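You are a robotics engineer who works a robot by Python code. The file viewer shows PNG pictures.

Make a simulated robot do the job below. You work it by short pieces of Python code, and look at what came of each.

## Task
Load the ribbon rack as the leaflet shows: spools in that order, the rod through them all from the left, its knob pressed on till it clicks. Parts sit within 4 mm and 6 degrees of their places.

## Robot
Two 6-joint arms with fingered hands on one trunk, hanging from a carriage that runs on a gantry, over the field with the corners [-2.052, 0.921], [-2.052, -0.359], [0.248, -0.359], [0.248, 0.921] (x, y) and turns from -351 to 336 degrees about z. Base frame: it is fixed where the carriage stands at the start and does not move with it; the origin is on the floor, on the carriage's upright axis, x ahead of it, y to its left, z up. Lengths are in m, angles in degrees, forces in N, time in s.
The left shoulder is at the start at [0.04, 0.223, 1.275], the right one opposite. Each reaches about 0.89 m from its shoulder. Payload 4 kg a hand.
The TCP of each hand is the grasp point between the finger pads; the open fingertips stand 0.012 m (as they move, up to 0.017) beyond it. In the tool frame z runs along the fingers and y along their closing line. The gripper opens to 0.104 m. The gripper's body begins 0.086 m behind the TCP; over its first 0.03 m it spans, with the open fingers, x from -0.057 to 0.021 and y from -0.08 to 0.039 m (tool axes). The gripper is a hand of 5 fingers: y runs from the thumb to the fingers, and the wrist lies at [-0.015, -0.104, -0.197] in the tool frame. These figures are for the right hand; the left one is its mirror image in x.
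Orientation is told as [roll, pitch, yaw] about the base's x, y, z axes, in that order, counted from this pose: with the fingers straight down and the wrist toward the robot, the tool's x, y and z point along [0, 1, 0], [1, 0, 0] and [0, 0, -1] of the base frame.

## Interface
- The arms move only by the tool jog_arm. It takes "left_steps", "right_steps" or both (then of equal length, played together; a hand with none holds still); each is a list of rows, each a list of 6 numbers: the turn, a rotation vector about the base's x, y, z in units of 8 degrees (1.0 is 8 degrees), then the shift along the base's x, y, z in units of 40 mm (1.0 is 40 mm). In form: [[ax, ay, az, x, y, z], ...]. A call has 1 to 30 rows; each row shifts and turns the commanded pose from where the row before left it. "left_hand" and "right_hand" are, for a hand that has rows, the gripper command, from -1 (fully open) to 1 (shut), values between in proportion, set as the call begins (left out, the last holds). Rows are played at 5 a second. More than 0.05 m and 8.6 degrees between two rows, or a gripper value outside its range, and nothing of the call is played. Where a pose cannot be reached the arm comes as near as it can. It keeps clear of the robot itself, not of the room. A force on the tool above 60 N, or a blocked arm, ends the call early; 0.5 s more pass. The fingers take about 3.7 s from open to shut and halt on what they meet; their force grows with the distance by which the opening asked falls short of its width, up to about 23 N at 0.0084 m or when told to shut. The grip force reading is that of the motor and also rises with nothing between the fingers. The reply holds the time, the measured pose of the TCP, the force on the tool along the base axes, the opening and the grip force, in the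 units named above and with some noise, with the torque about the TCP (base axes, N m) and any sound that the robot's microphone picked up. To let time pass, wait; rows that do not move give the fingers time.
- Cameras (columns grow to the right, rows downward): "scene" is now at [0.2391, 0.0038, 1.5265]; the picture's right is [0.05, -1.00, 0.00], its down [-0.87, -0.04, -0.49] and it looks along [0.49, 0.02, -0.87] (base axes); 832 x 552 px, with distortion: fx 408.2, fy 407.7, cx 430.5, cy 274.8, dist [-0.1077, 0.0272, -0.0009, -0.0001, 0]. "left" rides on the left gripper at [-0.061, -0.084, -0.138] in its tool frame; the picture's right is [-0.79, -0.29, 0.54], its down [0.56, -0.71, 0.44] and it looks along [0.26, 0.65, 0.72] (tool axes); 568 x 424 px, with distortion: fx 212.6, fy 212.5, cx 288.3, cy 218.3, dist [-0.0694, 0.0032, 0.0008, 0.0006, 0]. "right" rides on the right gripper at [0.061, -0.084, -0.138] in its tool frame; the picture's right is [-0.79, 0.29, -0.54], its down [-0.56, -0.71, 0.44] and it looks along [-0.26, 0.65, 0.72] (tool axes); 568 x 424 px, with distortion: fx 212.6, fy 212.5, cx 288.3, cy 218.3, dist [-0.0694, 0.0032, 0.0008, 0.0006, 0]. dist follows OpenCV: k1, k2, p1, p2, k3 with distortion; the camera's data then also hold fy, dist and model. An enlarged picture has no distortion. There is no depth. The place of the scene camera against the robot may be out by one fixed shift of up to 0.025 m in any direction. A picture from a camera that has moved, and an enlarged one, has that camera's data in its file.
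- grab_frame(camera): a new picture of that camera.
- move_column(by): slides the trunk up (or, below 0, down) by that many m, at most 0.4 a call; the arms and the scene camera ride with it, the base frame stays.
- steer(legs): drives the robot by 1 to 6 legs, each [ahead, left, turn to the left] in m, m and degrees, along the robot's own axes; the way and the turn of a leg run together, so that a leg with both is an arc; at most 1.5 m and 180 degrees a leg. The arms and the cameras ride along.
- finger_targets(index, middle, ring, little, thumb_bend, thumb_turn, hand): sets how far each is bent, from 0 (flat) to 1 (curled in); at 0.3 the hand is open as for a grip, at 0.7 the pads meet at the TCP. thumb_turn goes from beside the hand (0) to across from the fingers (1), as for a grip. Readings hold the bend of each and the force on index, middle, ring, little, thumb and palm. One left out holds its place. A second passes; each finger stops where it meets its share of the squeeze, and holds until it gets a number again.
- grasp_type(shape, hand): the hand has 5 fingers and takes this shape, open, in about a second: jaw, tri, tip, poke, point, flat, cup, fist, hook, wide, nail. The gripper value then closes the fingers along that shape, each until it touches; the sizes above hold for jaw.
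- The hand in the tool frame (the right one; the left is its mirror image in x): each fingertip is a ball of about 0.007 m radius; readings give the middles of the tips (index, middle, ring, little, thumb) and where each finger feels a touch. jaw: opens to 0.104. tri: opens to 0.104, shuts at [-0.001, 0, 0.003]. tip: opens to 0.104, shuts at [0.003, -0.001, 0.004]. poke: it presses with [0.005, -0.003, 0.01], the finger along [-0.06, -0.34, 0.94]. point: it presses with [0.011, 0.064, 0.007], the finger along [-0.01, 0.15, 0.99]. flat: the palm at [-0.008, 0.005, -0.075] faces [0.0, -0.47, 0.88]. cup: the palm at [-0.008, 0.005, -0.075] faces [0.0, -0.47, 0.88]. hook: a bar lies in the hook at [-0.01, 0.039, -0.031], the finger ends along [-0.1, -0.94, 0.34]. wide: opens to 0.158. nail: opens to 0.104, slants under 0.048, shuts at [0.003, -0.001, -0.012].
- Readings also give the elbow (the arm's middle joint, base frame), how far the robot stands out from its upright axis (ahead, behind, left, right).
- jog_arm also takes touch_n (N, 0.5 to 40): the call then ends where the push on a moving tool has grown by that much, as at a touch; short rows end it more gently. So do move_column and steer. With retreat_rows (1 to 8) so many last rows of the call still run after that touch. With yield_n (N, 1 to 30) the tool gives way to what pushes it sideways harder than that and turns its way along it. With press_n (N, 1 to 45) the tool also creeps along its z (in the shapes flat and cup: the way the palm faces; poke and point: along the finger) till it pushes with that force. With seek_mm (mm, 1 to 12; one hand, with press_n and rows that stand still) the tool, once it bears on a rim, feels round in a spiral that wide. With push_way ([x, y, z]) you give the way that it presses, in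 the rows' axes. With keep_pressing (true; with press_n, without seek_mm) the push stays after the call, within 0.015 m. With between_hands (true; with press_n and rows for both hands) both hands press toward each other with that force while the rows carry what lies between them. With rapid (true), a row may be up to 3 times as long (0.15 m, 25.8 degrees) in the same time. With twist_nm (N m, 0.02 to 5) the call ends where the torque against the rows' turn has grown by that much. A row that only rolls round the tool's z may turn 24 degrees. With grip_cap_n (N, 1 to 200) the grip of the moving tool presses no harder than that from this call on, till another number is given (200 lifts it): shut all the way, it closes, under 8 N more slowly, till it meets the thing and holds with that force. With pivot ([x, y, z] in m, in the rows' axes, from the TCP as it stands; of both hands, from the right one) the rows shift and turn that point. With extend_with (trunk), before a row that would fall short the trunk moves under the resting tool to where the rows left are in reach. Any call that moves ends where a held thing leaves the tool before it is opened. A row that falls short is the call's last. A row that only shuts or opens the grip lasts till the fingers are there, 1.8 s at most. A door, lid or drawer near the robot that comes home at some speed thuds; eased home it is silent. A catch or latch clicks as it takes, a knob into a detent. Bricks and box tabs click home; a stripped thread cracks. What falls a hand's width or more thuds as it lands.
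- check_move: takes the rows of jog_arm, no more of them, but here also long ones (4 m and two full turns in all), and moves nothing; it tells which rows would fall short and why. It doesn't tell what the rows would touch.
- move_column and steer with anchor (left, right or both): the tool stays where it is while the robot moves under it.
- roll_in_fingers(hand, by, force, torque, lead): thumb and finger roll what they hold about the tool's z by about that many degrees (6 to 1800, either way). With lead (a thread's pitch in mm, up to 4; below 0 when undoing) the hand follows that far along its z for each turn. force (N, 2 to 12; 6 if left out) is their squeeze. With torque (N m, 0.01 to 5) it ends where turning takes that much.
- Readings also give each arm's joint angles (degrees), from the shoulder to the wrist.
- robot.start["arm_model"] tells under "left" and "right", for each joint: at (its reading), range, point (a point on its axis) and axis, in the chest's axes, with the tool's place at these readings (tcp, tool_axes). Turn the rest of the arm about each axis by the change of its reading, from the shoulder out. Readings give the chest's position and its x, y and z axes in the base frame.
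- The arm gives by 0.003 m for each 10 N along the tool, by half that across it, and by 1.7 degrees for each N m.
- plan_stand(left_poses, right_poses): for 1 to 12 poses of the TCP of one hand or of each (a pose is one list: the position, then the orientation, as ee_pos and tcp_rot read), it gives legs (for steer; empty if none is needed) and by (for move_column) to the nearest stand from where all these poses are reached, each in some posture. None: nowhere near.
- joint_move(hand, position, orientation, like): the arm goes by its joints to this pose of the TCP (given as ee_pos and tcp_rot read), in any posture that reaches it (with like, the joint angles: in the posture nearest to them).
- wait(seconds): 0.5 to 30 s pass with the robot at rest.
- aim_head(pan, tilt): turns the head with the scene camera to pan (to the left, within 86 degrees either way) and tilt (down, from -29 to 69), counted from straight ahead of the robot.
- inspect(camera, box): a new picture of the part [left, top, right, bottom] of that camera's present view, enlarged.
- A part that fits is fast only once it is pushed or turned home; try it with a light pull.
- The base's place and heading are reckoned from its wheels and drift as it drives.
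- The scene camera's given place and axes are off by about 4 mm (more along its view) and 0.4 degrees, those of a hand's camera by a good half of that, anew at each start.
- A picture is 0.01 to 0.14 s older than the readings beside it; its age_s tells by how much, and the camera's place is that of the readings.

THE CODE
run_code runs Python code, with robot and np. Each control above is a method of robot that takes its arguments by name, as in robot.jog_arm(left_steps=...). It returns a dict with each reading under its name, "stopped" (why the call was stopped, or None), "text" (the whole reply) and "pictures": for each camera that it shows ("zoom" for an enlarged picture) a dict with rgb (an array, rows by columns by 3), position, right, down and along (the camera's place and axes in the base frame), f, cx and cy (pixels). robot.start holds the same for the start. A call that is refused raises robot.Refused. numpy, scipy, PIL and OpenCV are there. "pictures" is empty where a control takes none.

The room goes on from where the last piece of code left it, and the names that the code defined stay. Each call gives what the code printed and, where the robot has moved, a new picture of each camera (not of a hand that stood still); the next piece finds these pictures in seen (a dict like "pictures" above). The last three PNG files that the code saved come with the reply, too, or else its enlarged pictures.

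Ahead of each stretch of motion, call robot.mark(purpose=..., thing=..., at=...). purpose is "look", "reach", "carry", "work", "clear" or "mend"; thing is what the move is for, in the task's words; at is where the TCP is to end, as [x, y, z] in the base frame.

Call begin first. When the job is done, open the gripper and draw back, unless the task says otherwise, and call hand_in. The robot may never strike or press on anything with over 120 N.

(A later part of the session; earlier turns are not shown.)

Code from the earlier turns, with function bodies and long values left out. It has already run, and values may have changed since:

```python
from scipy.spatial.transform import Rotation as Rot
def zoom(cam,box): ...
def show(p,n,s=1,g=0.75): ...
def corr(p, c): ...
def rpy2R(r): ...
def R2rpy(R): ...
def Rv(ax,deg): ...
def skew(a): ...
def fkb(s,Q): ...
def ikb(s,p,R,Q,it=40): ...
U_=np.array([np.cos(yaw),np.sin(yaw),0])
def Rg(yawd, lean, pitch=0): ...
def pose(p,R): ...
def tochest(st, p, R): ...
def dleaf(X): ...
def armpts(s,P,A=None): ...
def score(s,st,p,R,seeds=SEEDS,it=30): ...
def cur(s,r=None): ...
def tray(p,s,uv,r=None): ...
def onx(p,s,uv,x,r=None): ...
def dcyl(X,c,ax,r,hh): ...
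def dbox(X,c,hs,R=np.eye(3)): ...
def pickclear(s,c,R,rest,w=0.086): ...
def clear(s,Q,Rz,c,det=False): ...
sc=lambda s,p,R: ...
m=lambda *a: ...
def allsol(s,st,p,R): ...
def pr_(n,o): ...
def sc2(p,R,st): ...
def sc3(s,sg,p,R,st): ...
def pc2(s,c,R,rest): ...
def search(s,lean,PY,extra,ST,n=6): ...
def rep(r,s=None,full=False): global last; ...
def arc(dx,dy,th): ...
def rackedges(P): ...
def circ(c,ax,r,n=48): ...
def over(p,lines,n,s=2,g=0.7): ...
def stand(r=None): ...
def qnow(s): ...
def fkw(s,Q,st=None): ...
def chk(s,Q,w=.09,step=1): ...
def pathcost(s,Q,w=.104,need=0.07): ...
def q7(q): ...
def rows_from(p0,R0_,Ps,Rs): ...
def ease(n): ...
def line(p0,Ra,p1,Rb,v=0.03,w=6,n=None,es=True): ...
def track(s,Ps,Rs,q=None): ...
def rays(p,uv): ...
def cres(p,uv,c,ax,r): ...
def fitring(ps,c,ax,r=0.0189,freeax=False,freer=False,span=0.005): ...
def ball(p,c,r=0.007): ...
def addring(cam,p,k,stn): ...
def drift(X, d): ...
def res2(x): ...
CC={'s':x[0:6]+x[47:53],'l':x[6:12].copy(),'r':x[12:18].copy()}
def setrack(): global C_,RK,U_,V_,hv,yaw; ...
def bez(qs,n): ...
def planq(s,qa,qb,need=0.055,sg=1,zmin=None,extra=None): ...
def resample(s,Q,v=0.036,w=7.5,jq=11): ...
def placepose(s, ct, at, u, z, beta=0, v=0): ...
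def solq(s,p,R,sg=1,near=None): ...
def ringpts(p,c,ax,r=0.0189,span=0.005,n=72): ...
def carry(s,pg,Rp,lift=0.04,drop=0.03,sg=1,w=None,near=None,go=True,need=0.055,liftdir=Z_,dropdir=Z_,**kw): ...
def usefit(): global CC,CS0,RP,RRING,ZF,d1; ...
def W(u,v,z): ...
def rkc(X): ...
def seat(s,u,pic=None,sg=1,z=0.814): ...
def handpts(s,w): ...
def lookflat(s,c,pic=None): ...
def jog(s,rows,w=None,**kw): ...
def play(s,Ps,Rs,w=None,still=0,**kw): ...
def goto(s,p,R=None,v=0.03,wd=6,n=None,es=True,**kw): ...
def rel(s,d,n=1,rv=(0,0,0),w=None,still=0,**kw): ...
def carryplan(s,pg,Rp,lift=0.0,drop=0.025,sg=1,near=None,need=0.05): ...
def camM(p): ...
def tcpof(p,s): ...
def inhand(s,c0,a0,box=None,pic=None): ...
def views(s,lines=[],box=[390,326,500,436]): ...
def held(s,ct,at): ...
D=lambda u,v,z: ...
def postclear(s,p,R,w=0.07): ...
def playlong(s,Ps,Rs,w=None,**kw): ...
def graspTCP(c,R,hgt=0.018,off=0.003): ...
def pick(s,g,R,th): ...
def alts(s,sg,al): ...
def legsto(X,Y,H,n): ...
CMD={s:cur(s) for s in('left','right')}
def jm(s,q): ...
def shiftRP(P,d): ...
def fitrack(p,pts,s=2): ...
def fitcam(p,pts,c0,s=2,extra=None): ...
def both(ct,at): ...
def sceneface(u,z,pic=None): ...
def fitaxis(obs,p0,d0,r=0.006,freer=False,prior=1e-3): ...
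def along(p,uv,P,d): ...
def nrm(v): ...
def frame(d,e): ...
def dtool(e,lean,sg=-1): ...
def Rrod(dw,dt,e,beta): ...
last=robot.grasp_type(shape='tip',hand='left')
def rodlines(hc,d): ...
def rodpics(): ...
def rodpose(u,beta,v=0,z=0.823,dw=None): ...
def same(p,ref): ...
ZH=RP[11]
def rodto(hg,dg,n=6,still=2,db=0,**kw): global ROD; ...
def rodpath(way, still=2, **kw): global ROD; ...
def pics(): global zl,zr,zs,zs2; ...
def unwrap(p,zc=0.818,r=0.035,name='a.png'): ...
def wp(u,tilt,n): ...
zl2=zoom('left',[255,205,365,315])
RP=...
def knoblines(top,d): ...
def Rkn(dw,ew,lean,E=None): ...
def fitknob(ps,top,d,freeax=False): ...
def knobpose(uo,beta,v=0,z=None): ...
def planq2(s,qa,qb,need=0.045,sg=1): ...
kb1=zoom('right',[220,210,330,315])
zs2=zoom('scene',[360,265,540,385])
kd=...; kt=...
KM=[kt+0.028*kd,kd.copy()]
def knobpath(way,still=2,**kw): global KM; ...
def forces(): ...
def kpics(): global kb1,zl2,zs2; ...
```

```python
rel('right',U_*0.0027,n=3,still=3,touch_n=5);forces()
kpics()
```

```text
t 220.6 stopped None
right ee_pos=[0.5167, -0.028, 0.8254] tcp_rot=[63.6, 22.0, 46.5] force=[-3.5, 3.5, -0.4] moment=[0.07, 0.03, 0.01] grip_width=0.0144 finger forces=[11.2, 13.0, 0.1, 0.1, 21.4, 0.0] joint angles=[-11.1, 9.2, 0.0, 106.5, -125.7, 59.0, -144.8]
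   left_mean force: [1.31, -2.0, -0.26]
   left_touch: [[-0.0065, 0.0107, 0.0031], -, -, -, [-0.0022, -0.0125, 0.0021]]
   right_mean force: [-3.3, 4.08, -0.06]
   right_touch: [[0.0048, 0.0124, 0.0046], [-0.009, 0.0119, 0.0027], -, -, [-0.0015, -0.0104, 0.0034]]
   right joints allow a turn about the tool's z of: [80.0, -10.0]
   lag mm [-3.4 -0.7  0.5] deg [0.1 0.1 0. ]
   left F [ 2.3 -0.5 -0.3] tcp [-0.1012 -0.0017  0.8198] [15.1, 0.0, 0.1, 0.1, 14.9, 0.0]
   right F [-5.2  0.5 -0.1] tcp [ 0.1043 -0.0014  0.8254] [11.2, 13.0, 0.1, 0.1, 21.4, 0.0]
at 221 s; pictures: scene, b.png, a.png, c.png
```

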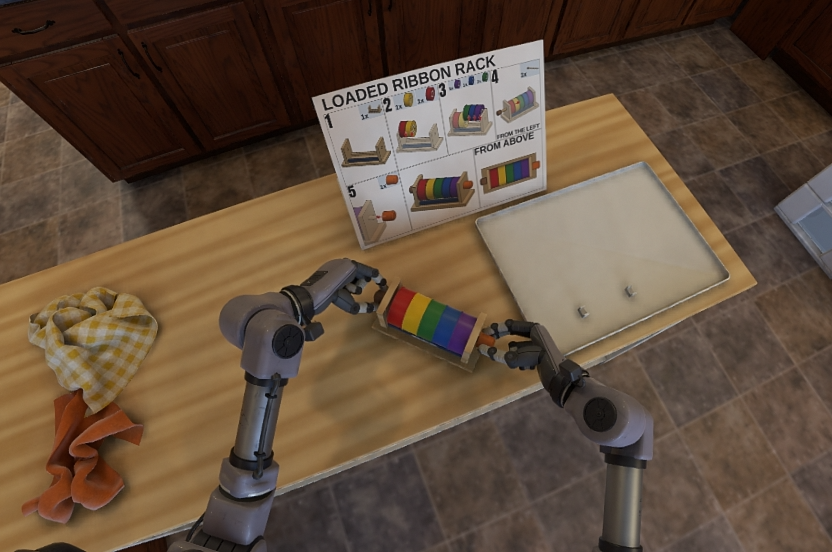

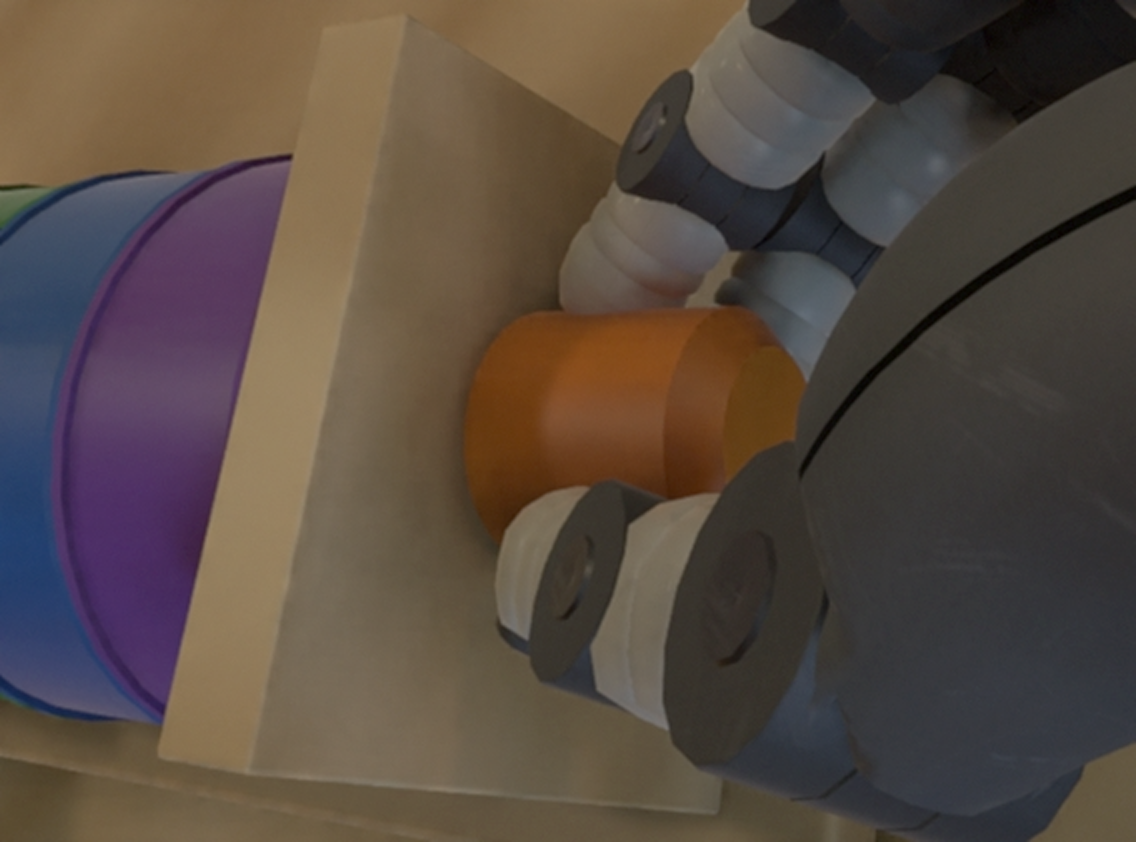

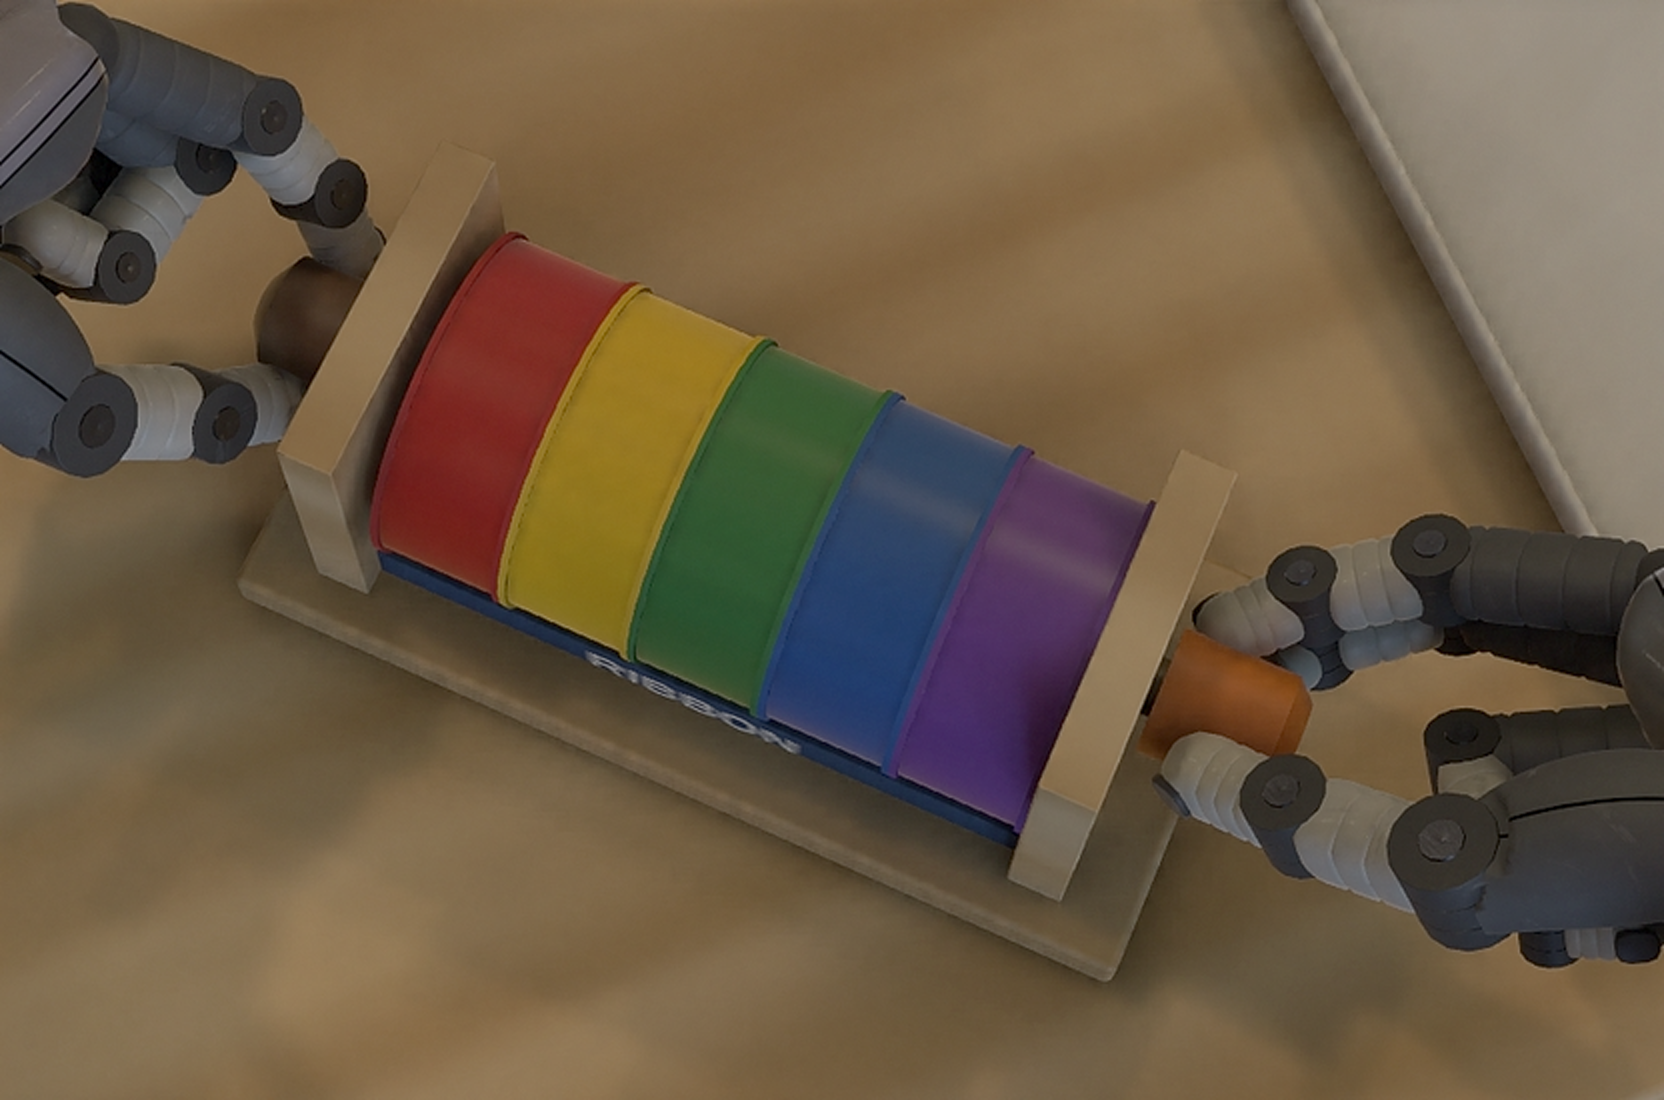

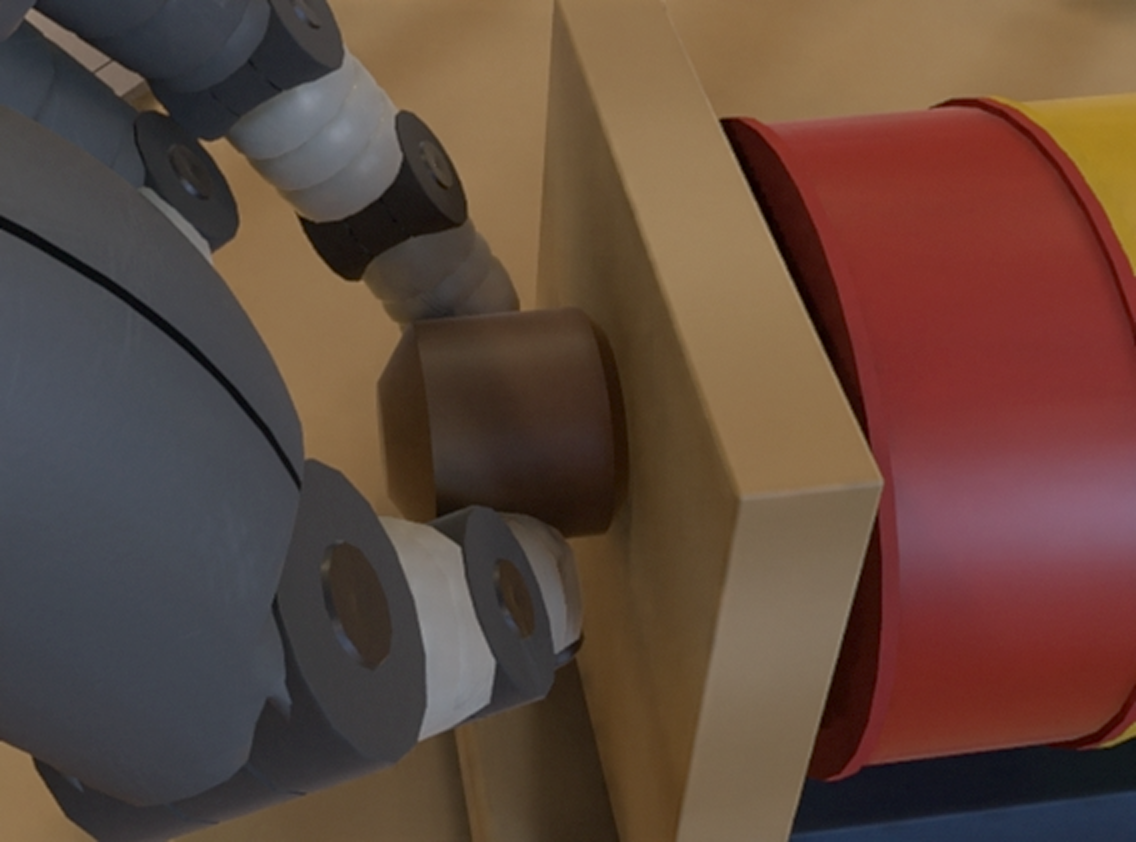

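```python
zf=zoom('scene',[472,148,548,198]);show(zf,'a.png',2)
zf2=zoom('left',[298,108,354,158]);show(zf2,'c.png',2)
RP_old=RP.copy()
SP=[('-L-t,W,H',(442,140)),('-L,W,H',(495,162)),('-L-t,-W,H',(278,451)),('-L,-W,H',(331,474)),('-L-t,-W,zb',(319,571)),('-L,-W,zb',(368,594)),('L,W,H',(1181,450)),('L+t,W,H',(1237,474)),('L,-W,H',(1039,789)),('L+t,-W,H',(1096,813)),('L,-W,zb',(1008,878)),('L+t,-W,zb',(1062,902)),('-BL,-BW,zb',(238,581)),('BL,-BW,zb',(1112,974))]
RP=fitrack(corr(zs2,CC['s']),SP)
for i in (3,7,10,11):RP[i]=RP_old[i]
setrack()
zs3=zoom('scene',[355,268,505,378]);unwrap(corr(zs3,CC['s']),0.818,name='b.png')
```

```text
rack shift uvz [ 0.0016 -0.0002  0.0003] yaw -0.01 res [ 0.5 -0.1  0.5  0.  -0.5 -0.   0.3  0.5 -0.   0.2  0.3 -0.3 -0.2  0.1  0.4  0.1 -0.1 -1.2  0.9 -0.2 -0.4  0.1 -0.8 -0.  -1.2  0.2  0.   0.2]
at 221 s; pictures: a.png, c.png, b.png
```

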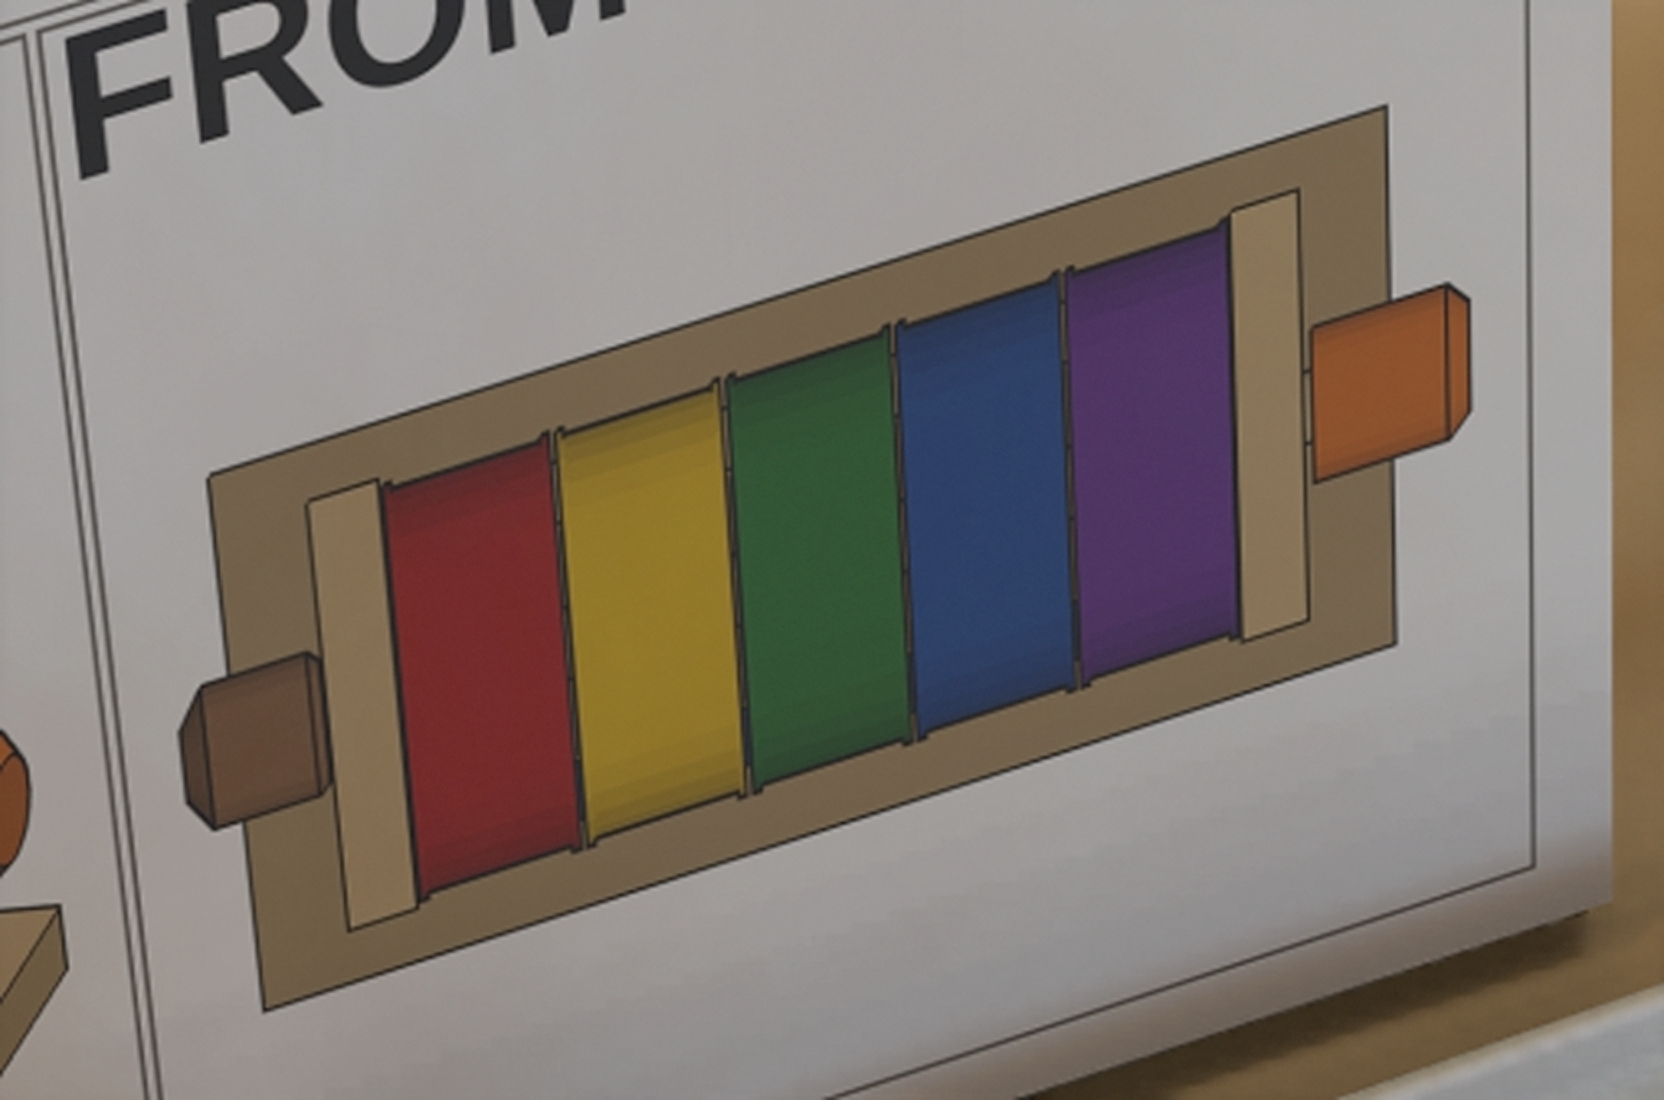

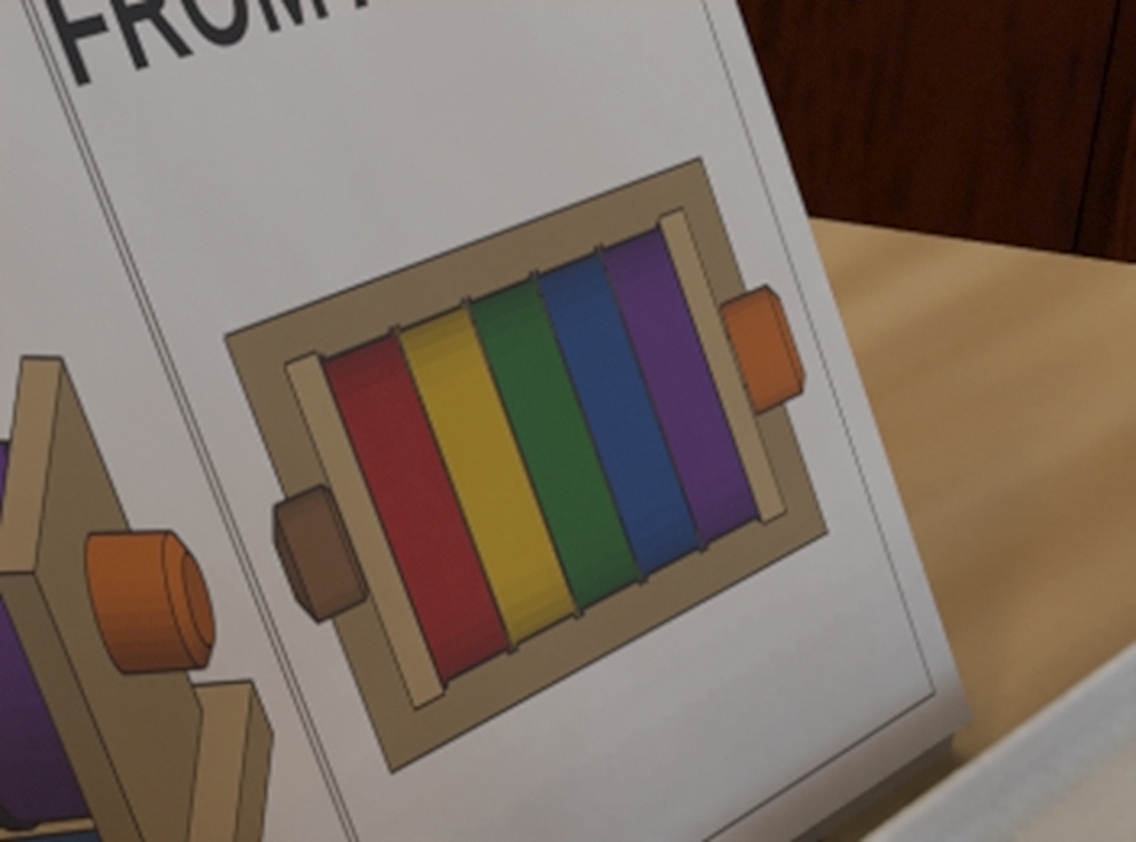

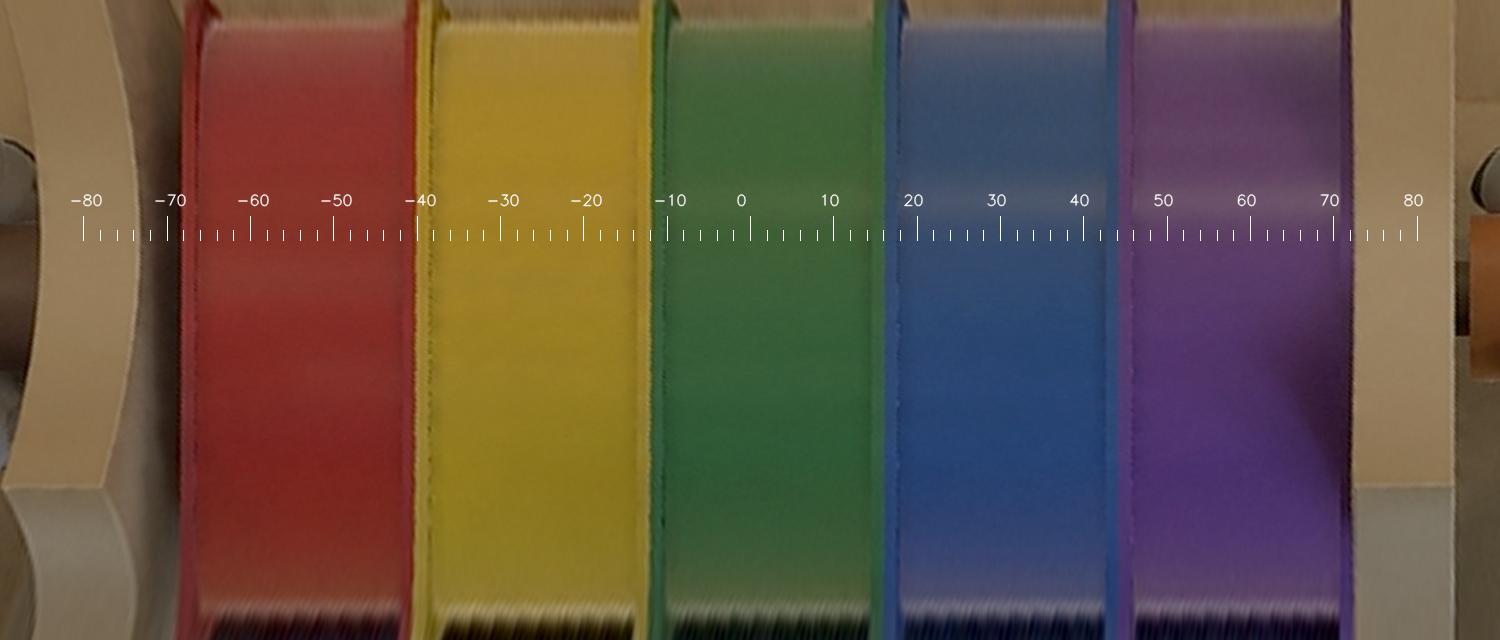

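```python
p0,Ra=CMD['right'];pe=p0+D(0.10,-0.01,0.06)
robot.mark(purpose='clear',thing='knob',at=[float(v) for v in pe])
r=rel('right',[0,0,0],n=1,w=0.045)
if r['right_finger forces'][4]<0.5:
    T=ease(9);Ps=[p0+D(0.10*t,-0.01*t*t,0.06*t*t) for t in T];play('right',Ps,[Ra]*9)
    robot.mark(purpose='work',thing='rod, to centre the spools',at=[float(v) for v in CMD['left'][0]-U_*0.002])
    rel('left',-U_*0.0022,n=3,still=3);forces()
zs3=zoom('scene',[355,268,505,378]);unwrap(corr(zs3,CC['s']),0.818,name='b.png');show(zs3,'a.png',2)
zl2=zoom('left',[255,205,365,315]);show(zl2,'c.png',2)
```

```text
t 222.6 stopped None
right ee_pos=[0.5169, -0.0283, 0.8252] tcp_rot=[63.5, 22.0, 46.4] force=[0.6, 0.0, 0.2] moment=[-0.05, 0.02, 0.02] grip_width=0.0443 finger forces=[0.0, 0.0, 0.0, 0.0, 0.1, 0.0] joint angles=[-11.1, 9.2, 0.0, 106.6, -126.0, 59.1, -144.6]
   left_mean force: [0.79, -0.99, 0.17]
   left_touch: [[-0.0055, 0.0109, 0.0029], -, -, -, [-0.0021, -0.0119, 0.0016]]
   right_mean force: [-0.4, 0.36, -0.03]
   right joints allow a turn about the tool's z of: [80.0, -10.0]
   lag mm [-3.2 -1.   0.3] deg [ 0.1  0.1 -0. ]
t 224.8 stopped None
right ee_pos=[0.5813, -0.1075, 0.8846] tcp_rot=[63.4, 22.0, 46.4] force=[-0.2, -0.4, -0.4] moment=[0.01, 0.01, 0.03] grip_width=0.0444 finger forces=[0.0, 0.0, 0.0, 0.0, 0.1, 0.0] joint angles=[-16.9, 37.6, 0.0, 115.3, -106.2, 49.5, -134.5]
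   left_touch: [[-0.006, 0.0113, 0.0028], -, -, -, [-0.0023, -0.0124, 0.002]]
   right joints allow a turn about the tool's z of: [70.0, -20.0]
   lag mm [-1.4 -1.5 -0.3] deg [-0.  0. -0.]
t 226.1 stopped None
left ee_pos=[0.3726, 0.1214, 0.8215] tcp_rot=[-37.2, -10.0, 54.3] force=[1.8, -1.2, -0.9] moment=[0.02, 0.0, 0.01] grip_width=0.0174 finger forces=[14.9, 0.1, 0.0, 0.1, 14.9, 0.0] joint angles=[-9.1, 2.0, 0.0, 122.4, 35.1, -64.3, 8.3]
   left_mean force: [1.25, -0.82, -0.76]
   left_touch: [[-0.0056, 0.0112, 0.0032], -, -, -, [-0.0014, -0.0113, 0.002]]
   right_mean force: [0.06, 0.02, 0.06]
   left joints allow a turn about the tool's z of: [120.0, -20.0]
   lag mm [-0.   1.   0.7] deg [-0.1 -0.2  0.1]
   left F [ 1.5  0.3 -0.8] tcp [-0.1048 -0.0002  0.8215] [14.9, 0.1, 0.0, 0.1, 14.9, 0.0]
   right F [0.  0.1 0.1] tcp [ 0.2046 -0.0102  0.8847] [0.0, 0.0, 0.0, 0.0, 0.0, 0.0]
at 226 s; pictures: scene, right, b.png, a.png, c.png
```

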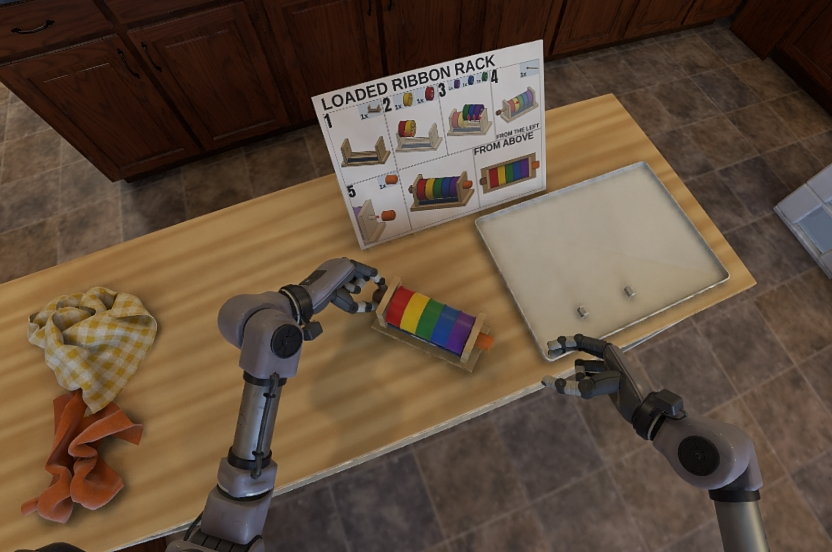

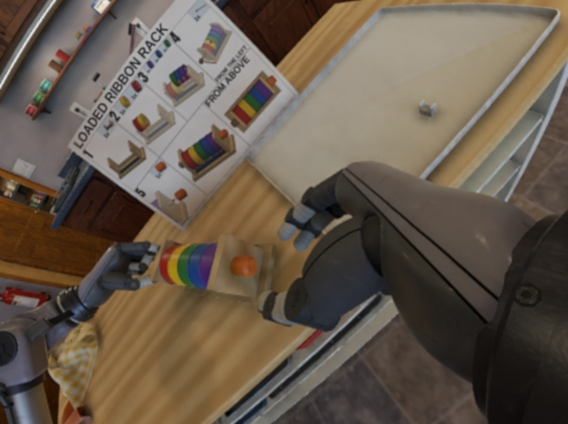

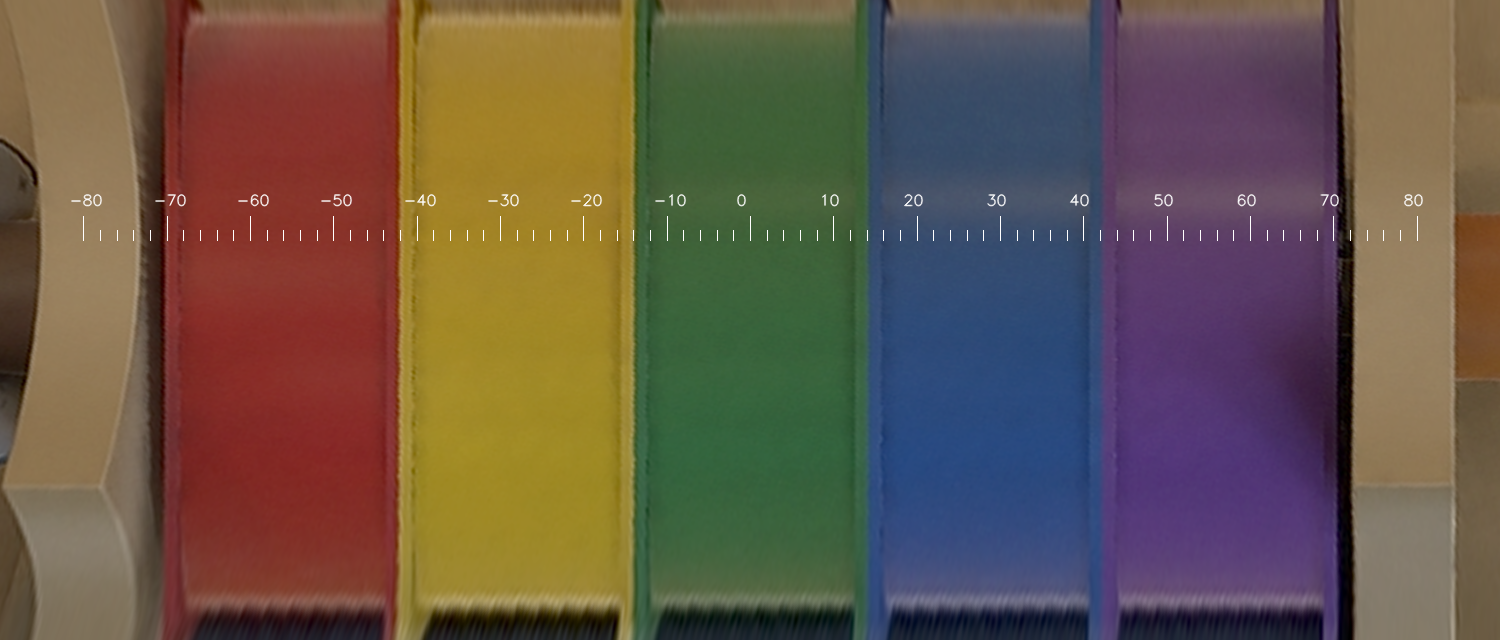

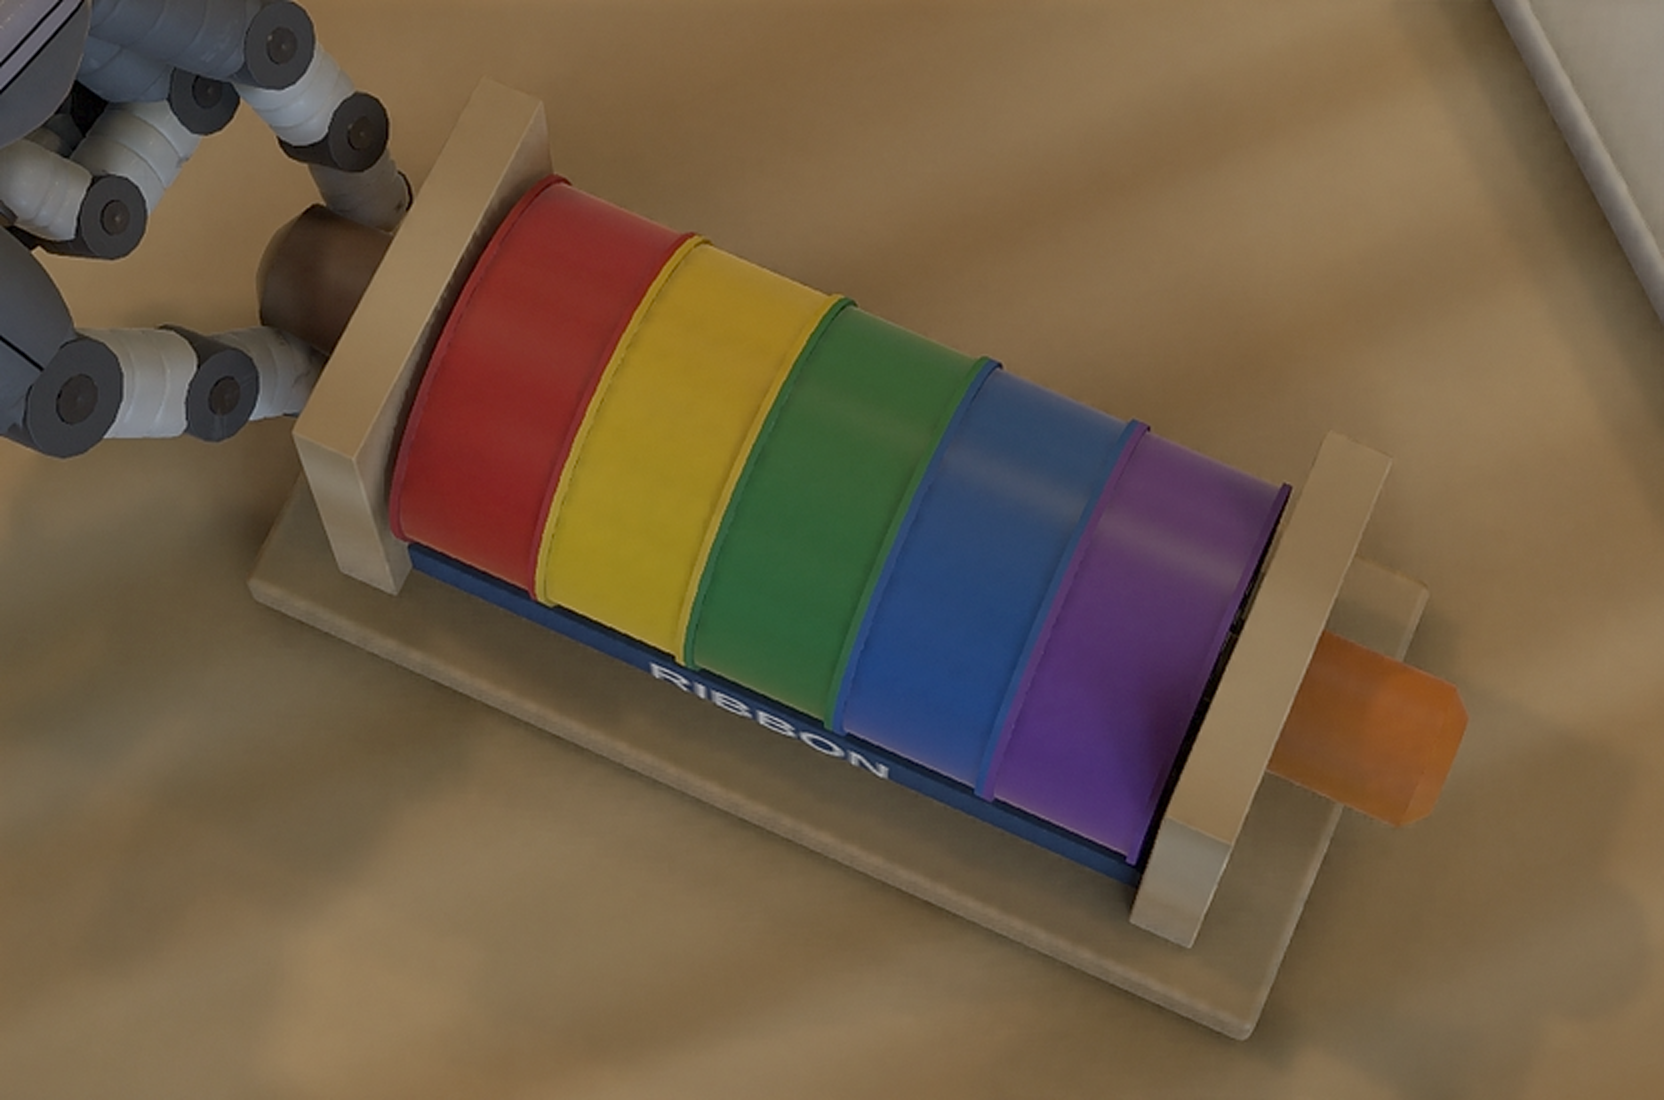

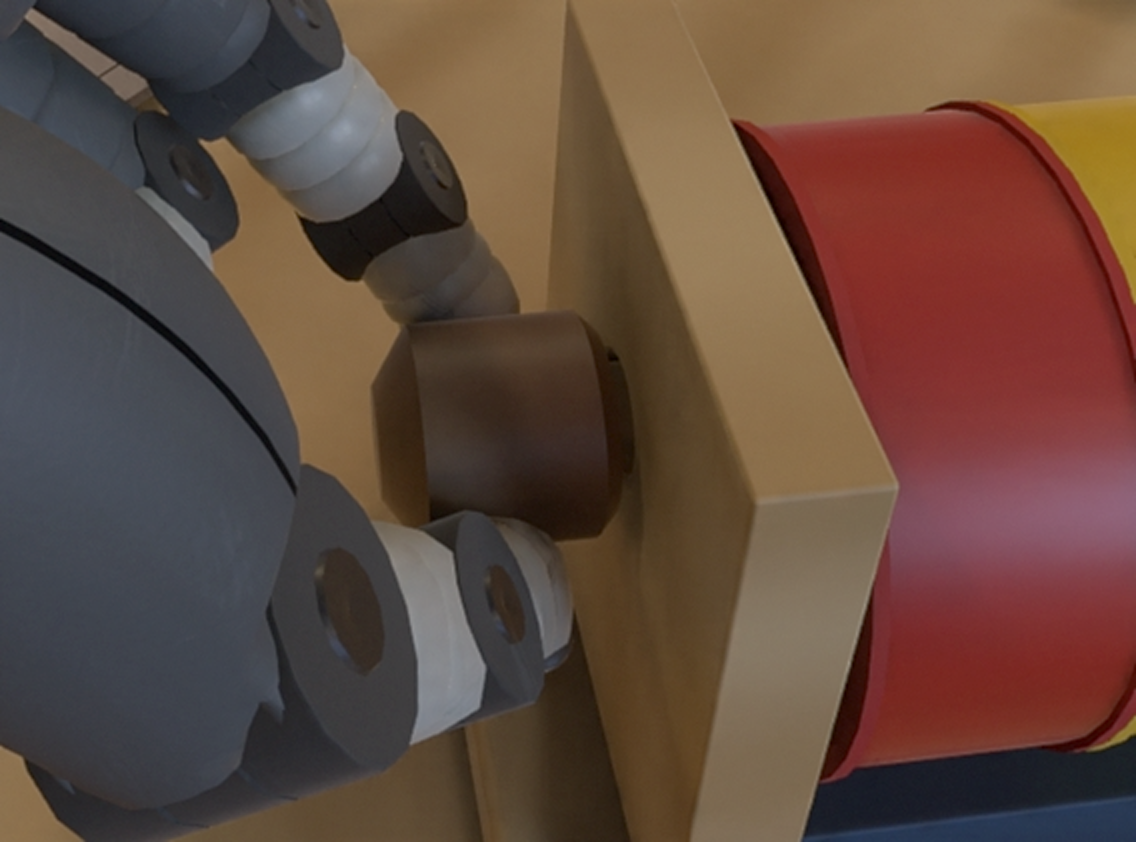

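```python
p0,Ra=CMD['left'];pe=p0+D(-0.10,-0.02,0.08)
robot.mark(purpose='clear',thing='rod',at=[float(v) for v in pe])
r=rel('left',[0,0,0],n=1,w=0.046)
if r['left_finger forces'][4]<0.5 and r['left_finger forces'][0]<0.5:
    T=ease(9);Ps=[p0+D(-0.10*t,-0.02*t*t,0.08*t**1.6) for t in T];play('left',Ps,[Ra]*9,w=0.07)
zs3=zoom('scene',[355,268,505,378]);unwrap(corr(zs3,CC['s']),0.818,name='b.png');show(zs3,'a.png',2)
zl2=zoom('left',[330,210,568,390]);show(zl2,'c.png',2)
```

```text
t 227.8 stopped None
left ee_pos=[0.3721, 0.1219, 0.822] tcp_rot=[-37.2, -10.0, 54.2] force=[0.0, -0.2, -0.1] moment=[0.0, -0.02, 0.02] grip_width=0.0465 finger forces=[0.1, 0.1, 0.0, 0.1, 0.1, 0.1] joint angles=[-9.1, 2.2, 0.0, 122.4, 35.2, -64.4, 8.4]
   left_mean force: [0.27, -0.01, -0.26]
   right_mean force: [-0.25, -0.01, 0.12]
   left joints allow a turn about the tool's z of: [120.0, -20.0]
   lag mm [-0.5  1.5  1.2] deg [-0.1 -0.2 -0. ]
t 230.1 stopped None
left ee_pos=[0.2896, 0.1777, 0.901] tcp_rot=[-37.2, -10.0, 54.2] force=[-0.1, 0.2, -0.5] moment=[-0.01, -0.05, -0.01] grip_width=0.0675 finger forces=[0.0, 0.0, 0.1, 0.1, 0.1, 0.0] joint angles=[-11.1, 38.4, 0.0, 129.1, 53.0, -52.5, 30.2]
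   left joints allow a turn about the tool's z of: [120.0, -70.0]
   lag mm [ 1.1 -0.4  0.2] deg [-0.1 -0.2 -0. ]
at 230 s; pictures: scene, left, b.png, a.png, c.png
```

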